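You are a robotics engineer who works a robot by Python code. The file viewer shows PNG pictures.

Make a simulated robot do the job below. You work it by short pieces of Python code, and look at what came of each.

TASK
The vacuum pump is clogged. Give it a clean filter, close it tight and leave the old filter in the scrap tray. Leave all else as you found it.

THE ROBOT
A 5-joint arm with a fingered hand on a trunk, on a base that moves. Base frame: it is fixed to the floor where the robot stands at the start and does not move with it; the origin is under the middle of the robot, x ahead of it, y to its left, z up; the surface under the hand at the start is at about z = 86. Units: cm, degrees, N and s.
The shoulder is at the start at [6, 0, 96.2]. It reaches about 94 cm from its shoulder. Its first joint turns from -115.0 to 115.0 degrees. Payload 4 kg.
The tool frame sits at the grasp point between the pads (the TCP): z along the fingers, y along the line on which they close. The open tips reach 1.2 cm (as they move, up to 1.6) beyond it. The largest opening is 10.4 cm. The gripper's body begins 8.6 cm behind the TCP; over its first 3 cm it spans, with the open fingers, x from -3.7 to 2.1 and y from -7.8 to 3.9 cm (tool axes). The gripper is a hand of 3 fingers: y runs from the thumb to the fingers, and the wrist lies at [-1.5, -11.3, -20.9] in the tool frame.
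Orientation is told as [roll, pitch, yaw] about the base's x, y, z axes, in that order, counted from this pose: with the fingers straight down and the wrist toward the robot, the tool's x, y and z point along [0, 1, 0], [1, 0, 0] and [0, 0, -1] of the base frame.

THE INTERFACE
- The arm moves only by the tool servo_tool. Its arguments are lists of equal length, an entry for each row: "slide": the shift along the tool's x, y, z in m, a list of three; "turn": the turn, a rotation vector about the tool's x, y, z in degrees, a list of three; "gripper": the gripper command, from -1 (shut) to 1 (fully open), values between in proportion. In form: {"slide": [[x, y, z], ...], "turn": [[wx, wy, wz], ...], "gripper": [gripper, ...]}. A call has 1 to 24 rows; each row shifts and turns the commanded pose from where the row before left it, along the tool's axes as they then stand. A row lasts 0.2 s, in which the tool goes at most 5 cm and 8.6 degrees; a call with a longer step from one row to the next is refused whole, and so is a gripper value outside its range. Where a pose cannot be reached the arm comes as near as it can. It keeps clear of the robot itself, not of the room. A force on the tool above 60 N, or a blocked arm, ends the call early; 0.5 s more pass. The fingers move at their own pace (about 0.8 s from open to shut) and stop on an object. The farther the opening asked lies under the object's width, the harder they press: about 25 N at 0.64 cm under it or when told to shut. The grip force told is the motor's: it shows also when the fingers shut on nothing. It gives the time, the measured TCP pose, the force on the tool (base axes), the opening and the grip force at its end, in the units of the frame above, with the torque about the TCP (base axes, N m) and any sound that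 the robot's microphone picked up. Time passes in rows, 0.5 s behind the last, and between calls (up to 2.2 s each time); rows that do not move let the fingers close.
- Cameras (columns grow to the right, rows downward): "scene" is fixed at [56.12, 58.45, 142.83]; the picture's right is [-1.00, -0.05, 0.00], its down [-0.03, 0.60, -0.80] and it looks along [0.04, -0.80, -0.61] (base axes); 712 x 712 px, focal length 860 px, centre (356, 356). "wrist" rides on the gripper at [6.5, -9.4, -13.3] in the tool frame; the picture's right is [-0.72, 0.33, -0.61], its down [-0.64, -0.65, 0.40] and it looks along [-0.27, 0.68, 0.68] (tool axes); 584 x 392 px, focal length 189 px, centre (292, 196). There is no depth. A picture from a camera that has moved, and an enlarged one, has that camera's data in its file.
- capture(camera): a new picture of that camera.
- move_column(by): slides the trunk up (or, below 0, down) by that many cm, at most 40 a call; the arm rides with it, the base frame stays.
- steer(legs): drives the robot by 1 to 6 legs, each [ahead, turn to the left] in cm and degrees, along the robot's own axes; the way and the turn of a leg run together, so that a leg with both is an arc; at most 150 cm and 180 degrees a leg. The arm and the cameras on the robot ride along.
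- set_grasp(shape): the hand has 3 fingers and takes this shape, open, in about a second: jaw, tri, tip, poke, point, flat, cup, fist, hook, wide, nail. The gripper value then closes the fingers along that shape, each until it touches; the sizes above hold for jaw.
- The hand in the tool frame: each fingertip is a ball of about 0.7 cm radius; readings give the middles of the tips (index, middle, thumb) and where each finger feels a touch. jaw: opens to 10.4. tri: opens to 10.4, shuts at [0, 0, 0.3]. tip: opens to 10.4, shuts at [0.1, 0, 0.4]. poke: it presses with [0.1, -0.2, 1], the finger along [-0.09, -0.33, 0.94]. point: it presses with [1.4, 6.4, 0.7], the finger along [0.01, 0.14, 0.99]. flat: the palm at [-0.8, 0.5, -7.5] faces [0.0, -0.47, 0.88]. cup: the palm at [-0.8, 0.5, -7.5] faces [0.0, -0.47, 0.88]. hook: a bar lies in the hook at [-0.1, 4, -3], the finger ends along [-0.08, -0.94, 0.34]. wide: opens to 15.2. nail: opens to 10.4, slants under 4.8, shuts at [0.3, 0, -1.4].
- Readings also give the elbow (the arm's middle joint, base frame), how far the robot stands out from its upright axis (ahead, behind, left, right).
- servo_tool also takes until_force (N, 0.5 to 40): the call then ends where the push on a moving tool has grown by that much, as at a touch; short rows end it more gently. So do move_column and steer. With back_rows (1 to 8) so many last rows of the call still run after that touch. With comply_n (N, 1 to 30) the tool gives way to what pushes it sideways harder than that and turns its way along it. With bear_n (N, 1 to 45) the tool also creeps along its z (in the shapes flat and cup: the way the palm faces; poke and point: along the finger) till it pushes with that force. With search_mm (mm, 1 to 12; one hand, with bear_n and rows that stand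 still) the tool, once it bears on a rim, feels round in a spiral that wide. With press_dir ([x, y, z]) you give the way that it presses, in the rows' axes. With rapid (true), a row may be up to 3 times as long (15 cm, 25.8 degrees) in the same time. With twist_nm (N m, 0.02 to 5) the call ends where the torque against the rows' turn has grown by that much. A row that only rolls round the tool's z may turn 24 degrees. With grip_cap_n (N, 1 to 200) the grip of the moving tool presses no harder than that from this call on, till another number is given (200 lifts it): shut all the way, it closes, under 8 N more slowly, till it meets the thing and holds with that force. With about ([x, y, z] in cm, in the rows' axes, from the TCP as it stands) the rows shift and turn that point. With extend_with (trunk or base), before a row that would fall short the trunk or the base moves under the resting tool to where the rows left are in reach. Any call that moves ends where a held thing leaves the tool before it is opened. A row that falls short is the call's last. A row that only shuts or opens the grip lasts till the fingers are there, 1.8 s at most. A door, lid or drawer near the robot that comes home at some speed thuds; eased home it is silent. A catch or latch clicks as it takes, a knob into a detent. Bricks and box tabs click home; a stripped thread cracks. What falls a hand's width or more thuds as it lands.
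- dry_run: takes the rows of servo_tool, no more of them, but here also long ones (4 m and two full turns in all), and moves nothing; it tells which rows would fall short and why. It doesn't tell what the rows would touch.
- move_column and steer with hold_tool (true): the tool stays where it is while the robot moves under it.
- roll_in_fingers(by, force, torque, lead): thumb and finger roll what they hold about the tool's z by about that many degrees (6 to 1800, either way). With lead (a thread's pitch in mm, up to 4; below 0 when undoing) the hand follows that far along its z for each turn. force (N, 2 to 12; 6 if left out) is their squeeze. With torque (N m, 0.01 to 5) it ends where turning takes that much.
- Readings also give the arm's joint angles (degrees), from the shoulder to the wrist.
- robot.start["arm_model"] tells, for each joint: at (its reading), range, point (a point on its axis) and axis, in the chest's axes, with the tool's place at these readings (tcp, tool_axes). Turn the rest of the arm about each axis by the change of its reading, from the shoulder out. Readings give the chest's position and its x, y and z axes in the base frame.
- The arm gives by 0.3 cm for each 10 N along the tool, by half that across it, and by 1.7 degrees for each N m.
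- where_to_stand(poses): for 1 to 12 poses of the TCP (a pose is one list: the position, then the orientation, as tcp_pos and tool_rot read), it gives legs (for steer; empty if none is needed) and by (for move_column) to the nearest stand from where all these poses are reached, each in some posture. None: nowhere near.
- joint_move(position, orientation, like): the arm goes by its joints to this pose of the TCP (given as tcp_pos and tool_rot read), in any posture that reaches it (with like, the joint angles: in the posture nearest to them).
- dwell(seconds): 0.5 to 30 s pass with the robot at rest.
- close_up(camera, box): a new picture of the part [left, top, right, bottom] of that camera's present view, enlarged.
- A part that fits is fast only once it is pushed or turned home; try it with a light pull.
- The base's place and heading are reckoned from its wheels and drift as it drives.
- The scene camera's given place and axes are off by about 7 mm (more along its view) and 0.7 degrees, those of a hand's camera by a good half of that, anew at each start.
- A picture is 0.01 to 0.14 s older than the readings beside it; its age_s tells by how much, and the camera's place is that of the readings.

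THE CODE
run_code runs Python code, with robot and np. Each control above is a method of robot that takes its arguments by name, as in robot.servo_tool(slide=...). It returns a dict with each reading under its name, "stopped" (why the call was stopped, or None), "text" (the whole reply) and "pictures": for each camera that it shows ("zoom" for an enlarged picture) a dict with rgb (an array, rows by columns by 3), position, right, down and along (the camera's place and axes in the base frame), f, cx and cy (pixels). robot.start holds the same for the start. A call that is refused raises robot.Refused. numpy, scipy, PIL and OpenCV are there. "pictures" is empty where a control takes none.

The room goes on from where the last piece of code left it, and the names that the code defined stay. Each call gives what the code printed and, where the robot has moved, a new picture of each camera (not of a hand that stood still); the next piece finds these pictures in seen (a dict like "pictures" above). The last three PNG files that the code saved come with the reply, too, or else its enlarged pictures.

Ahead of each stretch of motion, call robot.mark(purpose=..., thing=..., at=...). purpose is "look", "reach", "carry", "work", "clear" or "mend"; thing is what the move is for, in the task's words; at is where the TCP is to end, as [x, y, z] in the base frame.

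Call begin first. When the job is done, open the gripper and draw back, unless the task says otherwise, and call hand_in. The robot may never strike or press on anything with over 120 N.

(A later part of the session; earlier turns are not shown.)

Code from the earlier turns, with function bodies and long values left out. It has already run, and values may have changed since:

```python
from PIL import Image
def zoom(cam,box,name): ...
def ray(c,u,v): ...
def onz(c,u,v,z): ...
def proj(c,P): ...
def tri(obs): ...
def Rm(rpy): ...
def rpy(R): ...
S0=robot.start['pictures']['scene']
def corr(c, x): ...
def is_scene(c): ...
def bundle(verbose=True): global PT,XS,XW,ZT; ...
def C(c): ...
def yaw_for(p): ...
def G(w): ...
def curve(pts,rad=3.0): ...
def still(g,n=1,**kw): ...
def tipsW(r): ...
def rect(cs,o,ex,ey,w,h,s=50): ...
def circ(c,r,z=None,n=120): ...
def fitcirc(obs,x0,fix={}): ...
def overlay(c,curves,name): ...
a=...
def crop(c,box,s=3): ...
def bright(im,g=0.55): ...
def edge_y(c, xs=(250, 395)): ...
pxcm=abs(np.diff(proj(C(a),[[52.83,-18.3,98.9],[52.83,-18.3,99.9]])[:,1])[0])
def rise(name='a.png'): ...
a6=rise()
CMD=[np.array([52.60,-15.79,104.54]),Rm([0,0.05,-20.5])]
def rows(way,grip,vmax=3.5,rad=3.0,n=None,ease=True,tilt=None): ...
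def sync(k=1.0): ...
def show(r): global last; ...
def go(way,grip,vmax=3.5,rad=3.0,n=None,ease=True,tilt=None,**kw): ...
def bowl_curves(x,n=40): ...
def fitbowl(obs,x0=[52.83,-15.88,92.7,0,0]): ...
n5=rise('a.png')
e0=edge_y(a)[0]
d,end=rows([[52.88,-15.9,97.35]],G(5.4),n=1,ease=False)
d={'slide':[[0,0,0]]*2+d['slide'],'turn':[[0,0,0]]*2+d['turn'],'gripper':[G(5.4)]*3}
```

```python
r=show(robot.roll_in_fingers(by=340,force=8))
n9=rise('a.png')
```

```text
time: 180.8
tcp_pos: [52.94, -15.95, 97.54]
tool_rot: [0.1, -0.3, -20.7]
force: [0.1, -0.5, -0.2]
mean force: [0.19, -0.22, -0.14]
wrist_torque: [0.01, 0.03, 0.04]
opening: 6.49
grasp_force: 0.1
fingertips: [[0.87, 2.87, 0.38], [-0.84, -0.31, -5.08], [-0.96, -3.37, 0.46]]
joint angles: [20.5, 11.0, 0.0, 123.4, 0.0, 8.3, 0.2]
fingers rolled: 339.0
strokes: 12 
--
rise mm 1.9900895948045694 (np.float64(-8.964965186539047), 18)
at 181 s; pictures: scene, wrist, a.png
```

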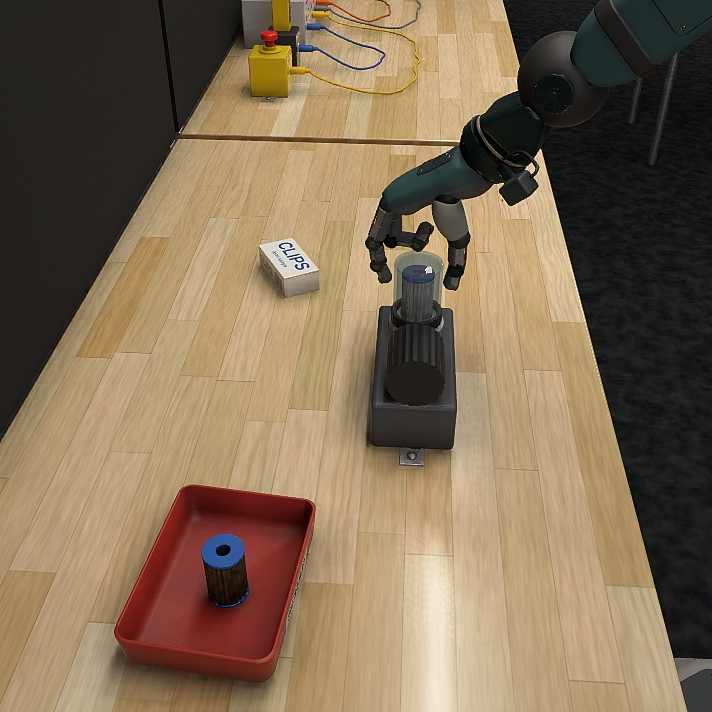

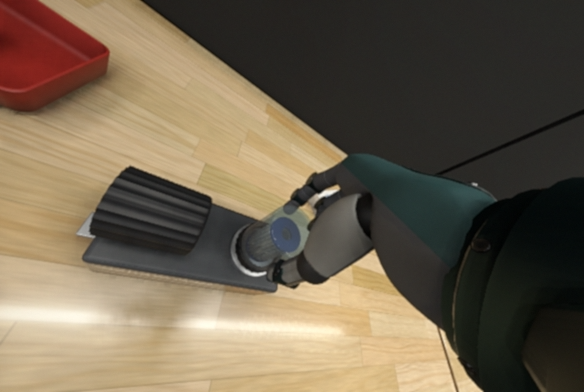

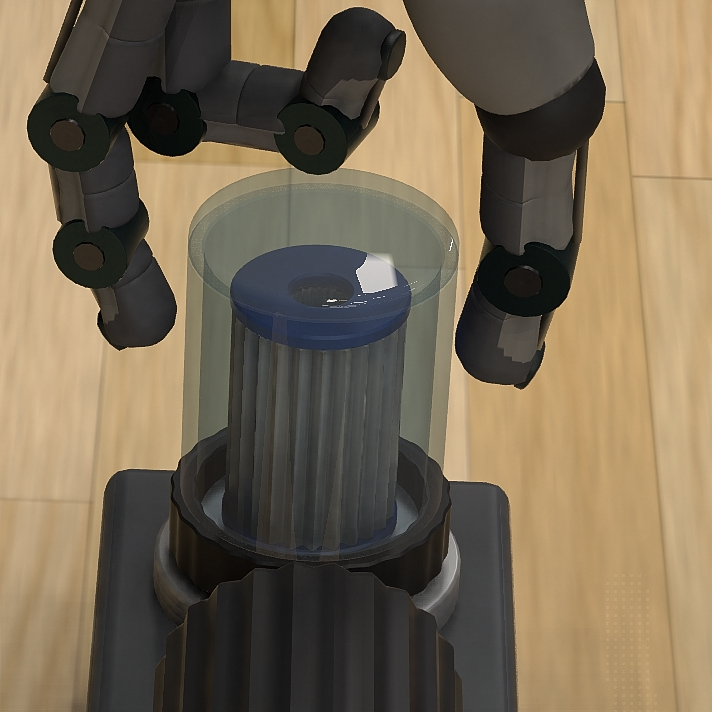

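```python
r=show(robot.roll_in_fingers(by=320,force=12))
n10=rise('a.png')
Image.fromarray(bright(np.vstack([crop(a,(145,420,475,620)),crop(n10,(145,420,475,620))]))).save('b.png')
d=np.abs(a['rgb'].astype(int)-n10['rgb'].astype(int)).sum(2)
Image.fromarray(np.clip(d*6,0,255).astype(np.uint8)).save('c.png')
```

```text
time: 203.7
tcp_pos: [52.95, -15.94, 97.54]
tool_rot: [0.1, -0.3, -20.7]
force: [-1.5, -0.5, 0.4]
mean force: [-1.02, -0.29, -0.18]
wrist_torque: [0.01, 0.01, -0.02]
opening: 5.21
grasp_force: 0.1
fingertips: [[0.09, 3.08, 0.39], [-0.88, -0.33, -5.03], [-0.26, -3.52, 0.29]]
joint angles: [20.5, 11.0, 0.0, 123.4, 0.0, 8.3, 0.2]
fingers rolled: 292.0
strokes: 10
stopped: it turns too hard, or the strokes slip, at about 0.69 N m 
--
rise mm -0.0014365655205879479 (np.float64(0.5091805474238527), 26)
at 204 s; pictures: scene, wrist, a.png, b.png, c.png
```

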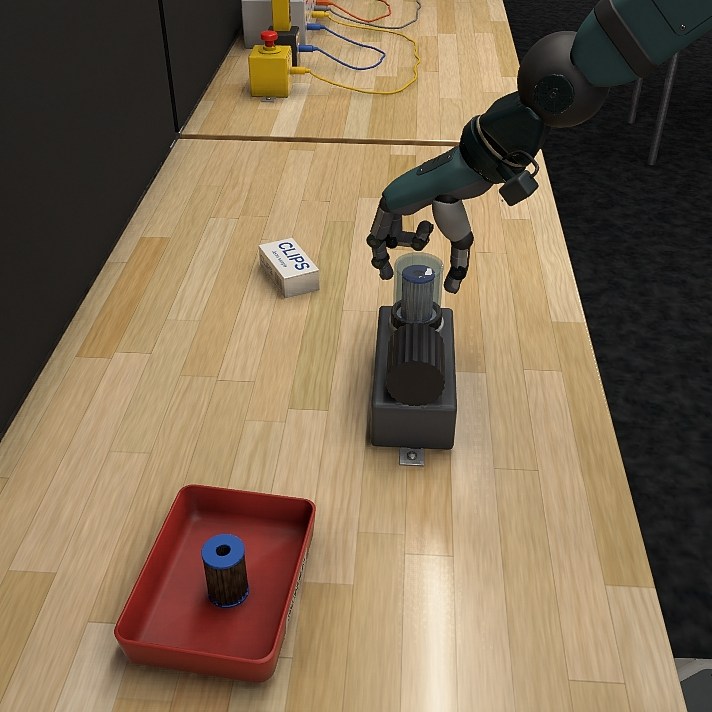

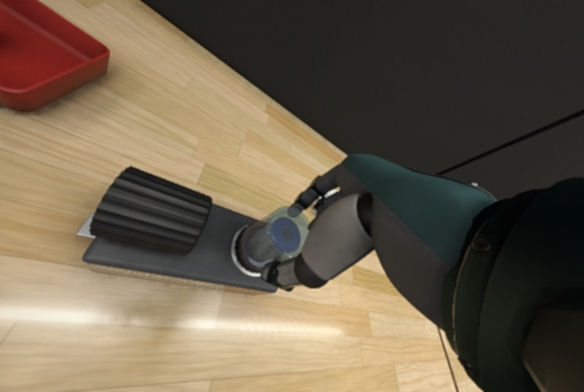

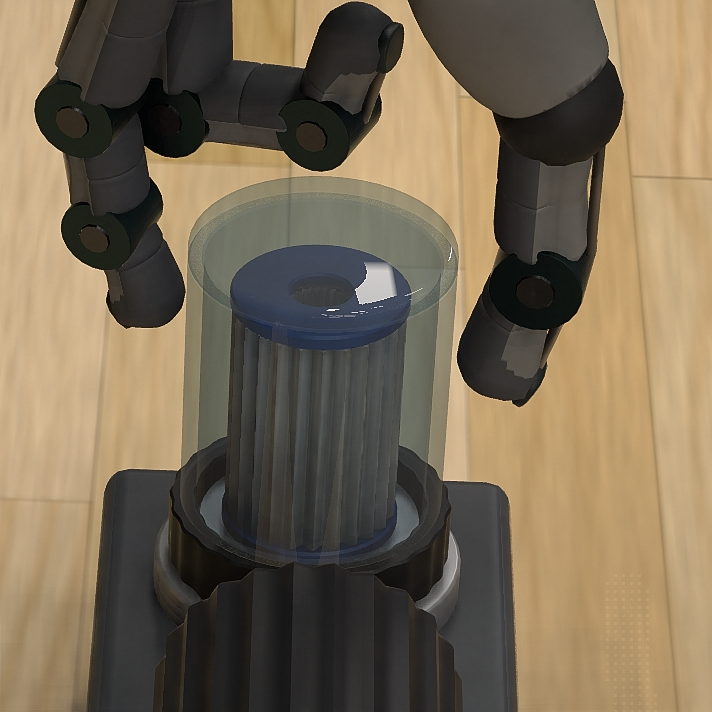

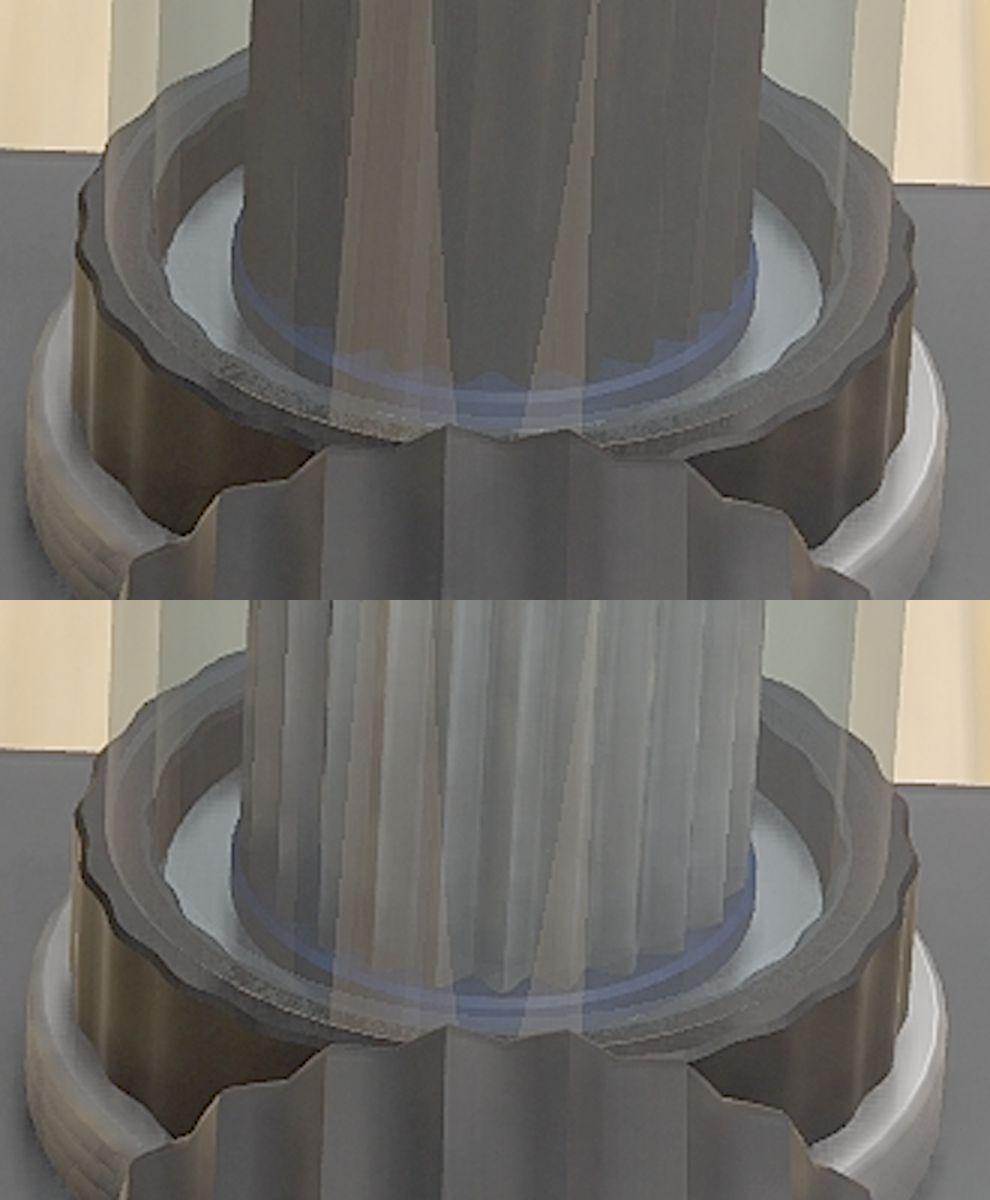

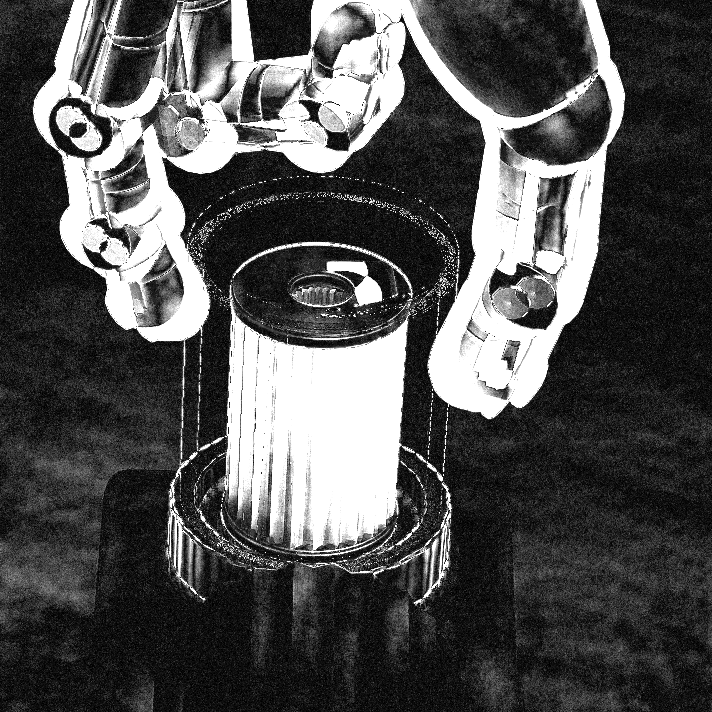

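```python
sync()
robot.mark(purpose="clear",thing="filter bowl of the vacuum pump",at=[49,-20,112])
d,end=rows([[52.95,-15.94,106],[49,-20,112]],1.0,vmax=2.8,rad=3)
d={'slide':[[0,0,0]]+d['slide'],'turn':[[0,0,0]]+d['turn'],'gripper':[G(7.5),G(9.0)]+d['gripper'][1:]}
r=show(robot.servo_tool(**d))
fin=rise('a.png')
now=robot.capture(camera='scene')['pictures']['scene']
Image.fromarray(np.hstack([S0['rgb'],now['rgb']])).save('b.png')
q=zoom("scene",[100,470,330,700],"c.png")
```

```text
time: 206.6
tcp_pos: [48.97, -19.86, 111.96]
tool_rot: [0.0, -0.2, -26.8]
force: [0.2, 0.5, -0.8]
wrist_torque: [0.02, 0.03, -0.03]
opening: 10.42
grasp_force: 0.1
fingertips: [[0.04, 5.84, 0.17], [-0.94, -0.44, -4.65], [0.02, -5.85, 0.21]]
joint angles: [26.7, -3.8, 0.0, 114.8, 0.0, 31.8, 0.1] 
--
rise mm -0.002010634766412624 (np.float64(0.5119115262102127), 26)
{'position': array([ 56.12,  58.45, 142.83]), 'right': array([-1.  , -0.05,  0.  ]), 'down': array([-0.03,  0.6 , -0.8 ]), 'along': array([ 0.04, -0.8 , -0.61]), 'f': 2661.3, 'cx': 792.5, 'cy': -352.9, 'age_s': 0.044} (712, 712, 3)
at 207 s; pictures: scene, wrist, a.png, b.png, c.png
```

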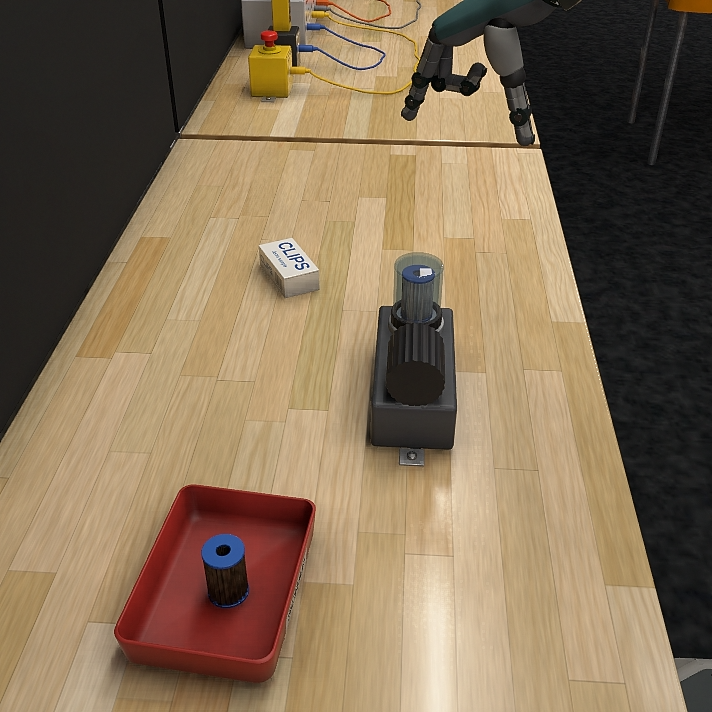

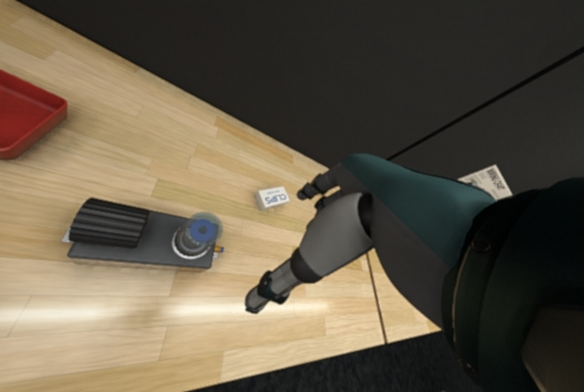

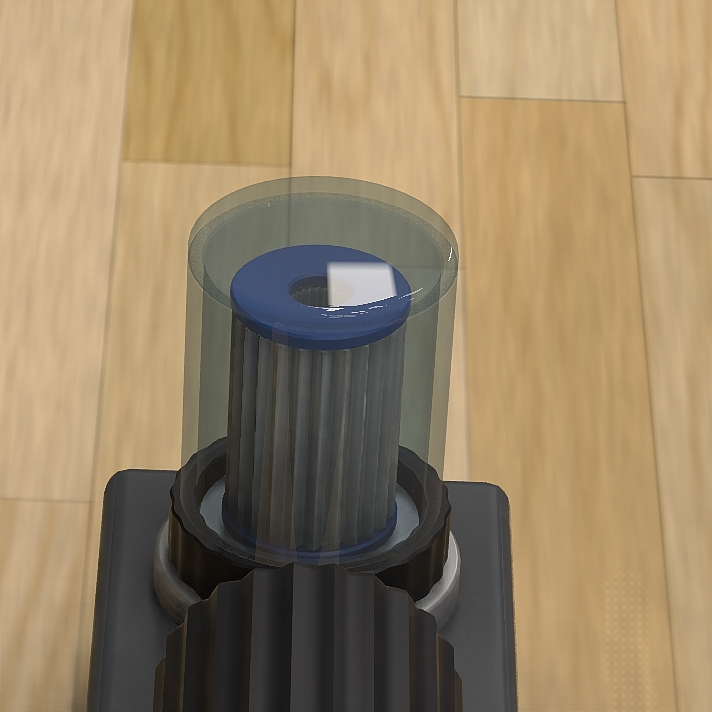

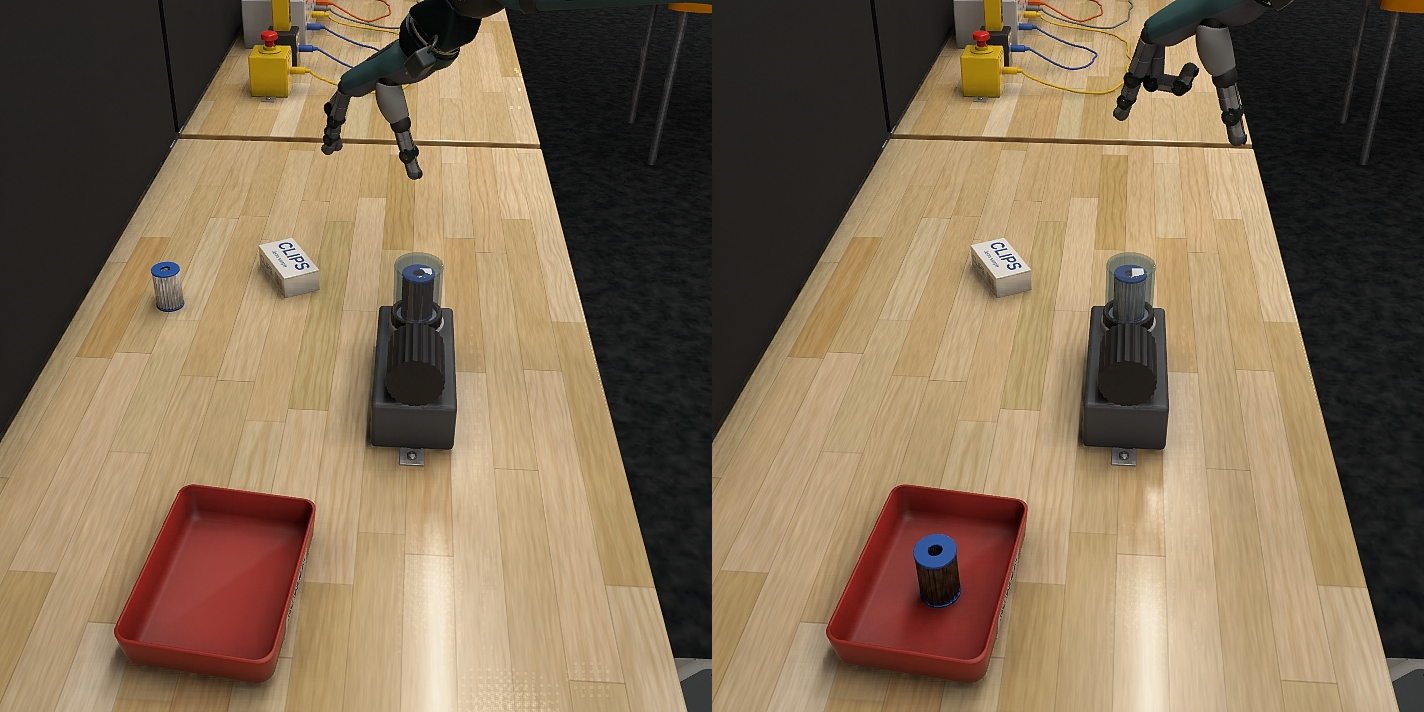

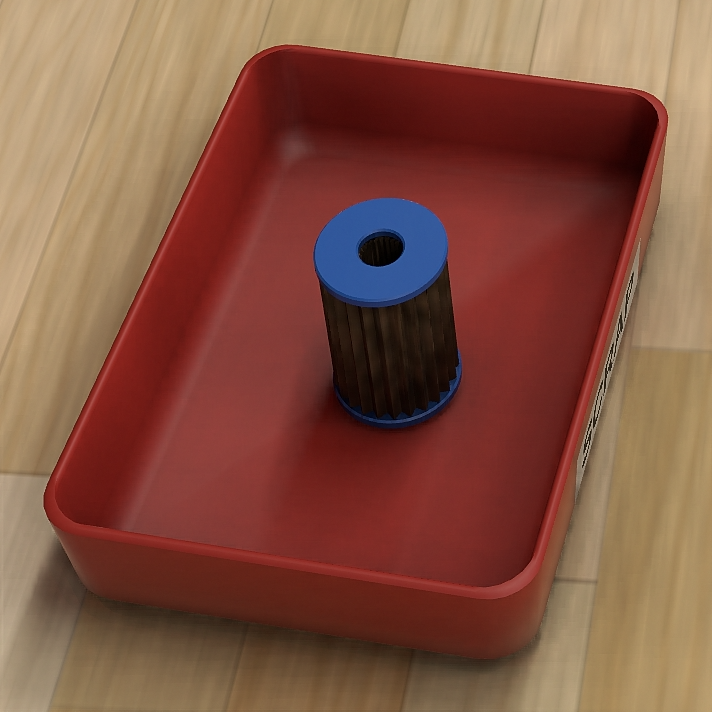

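Request:
hand_in()

```text
Handed in.
```

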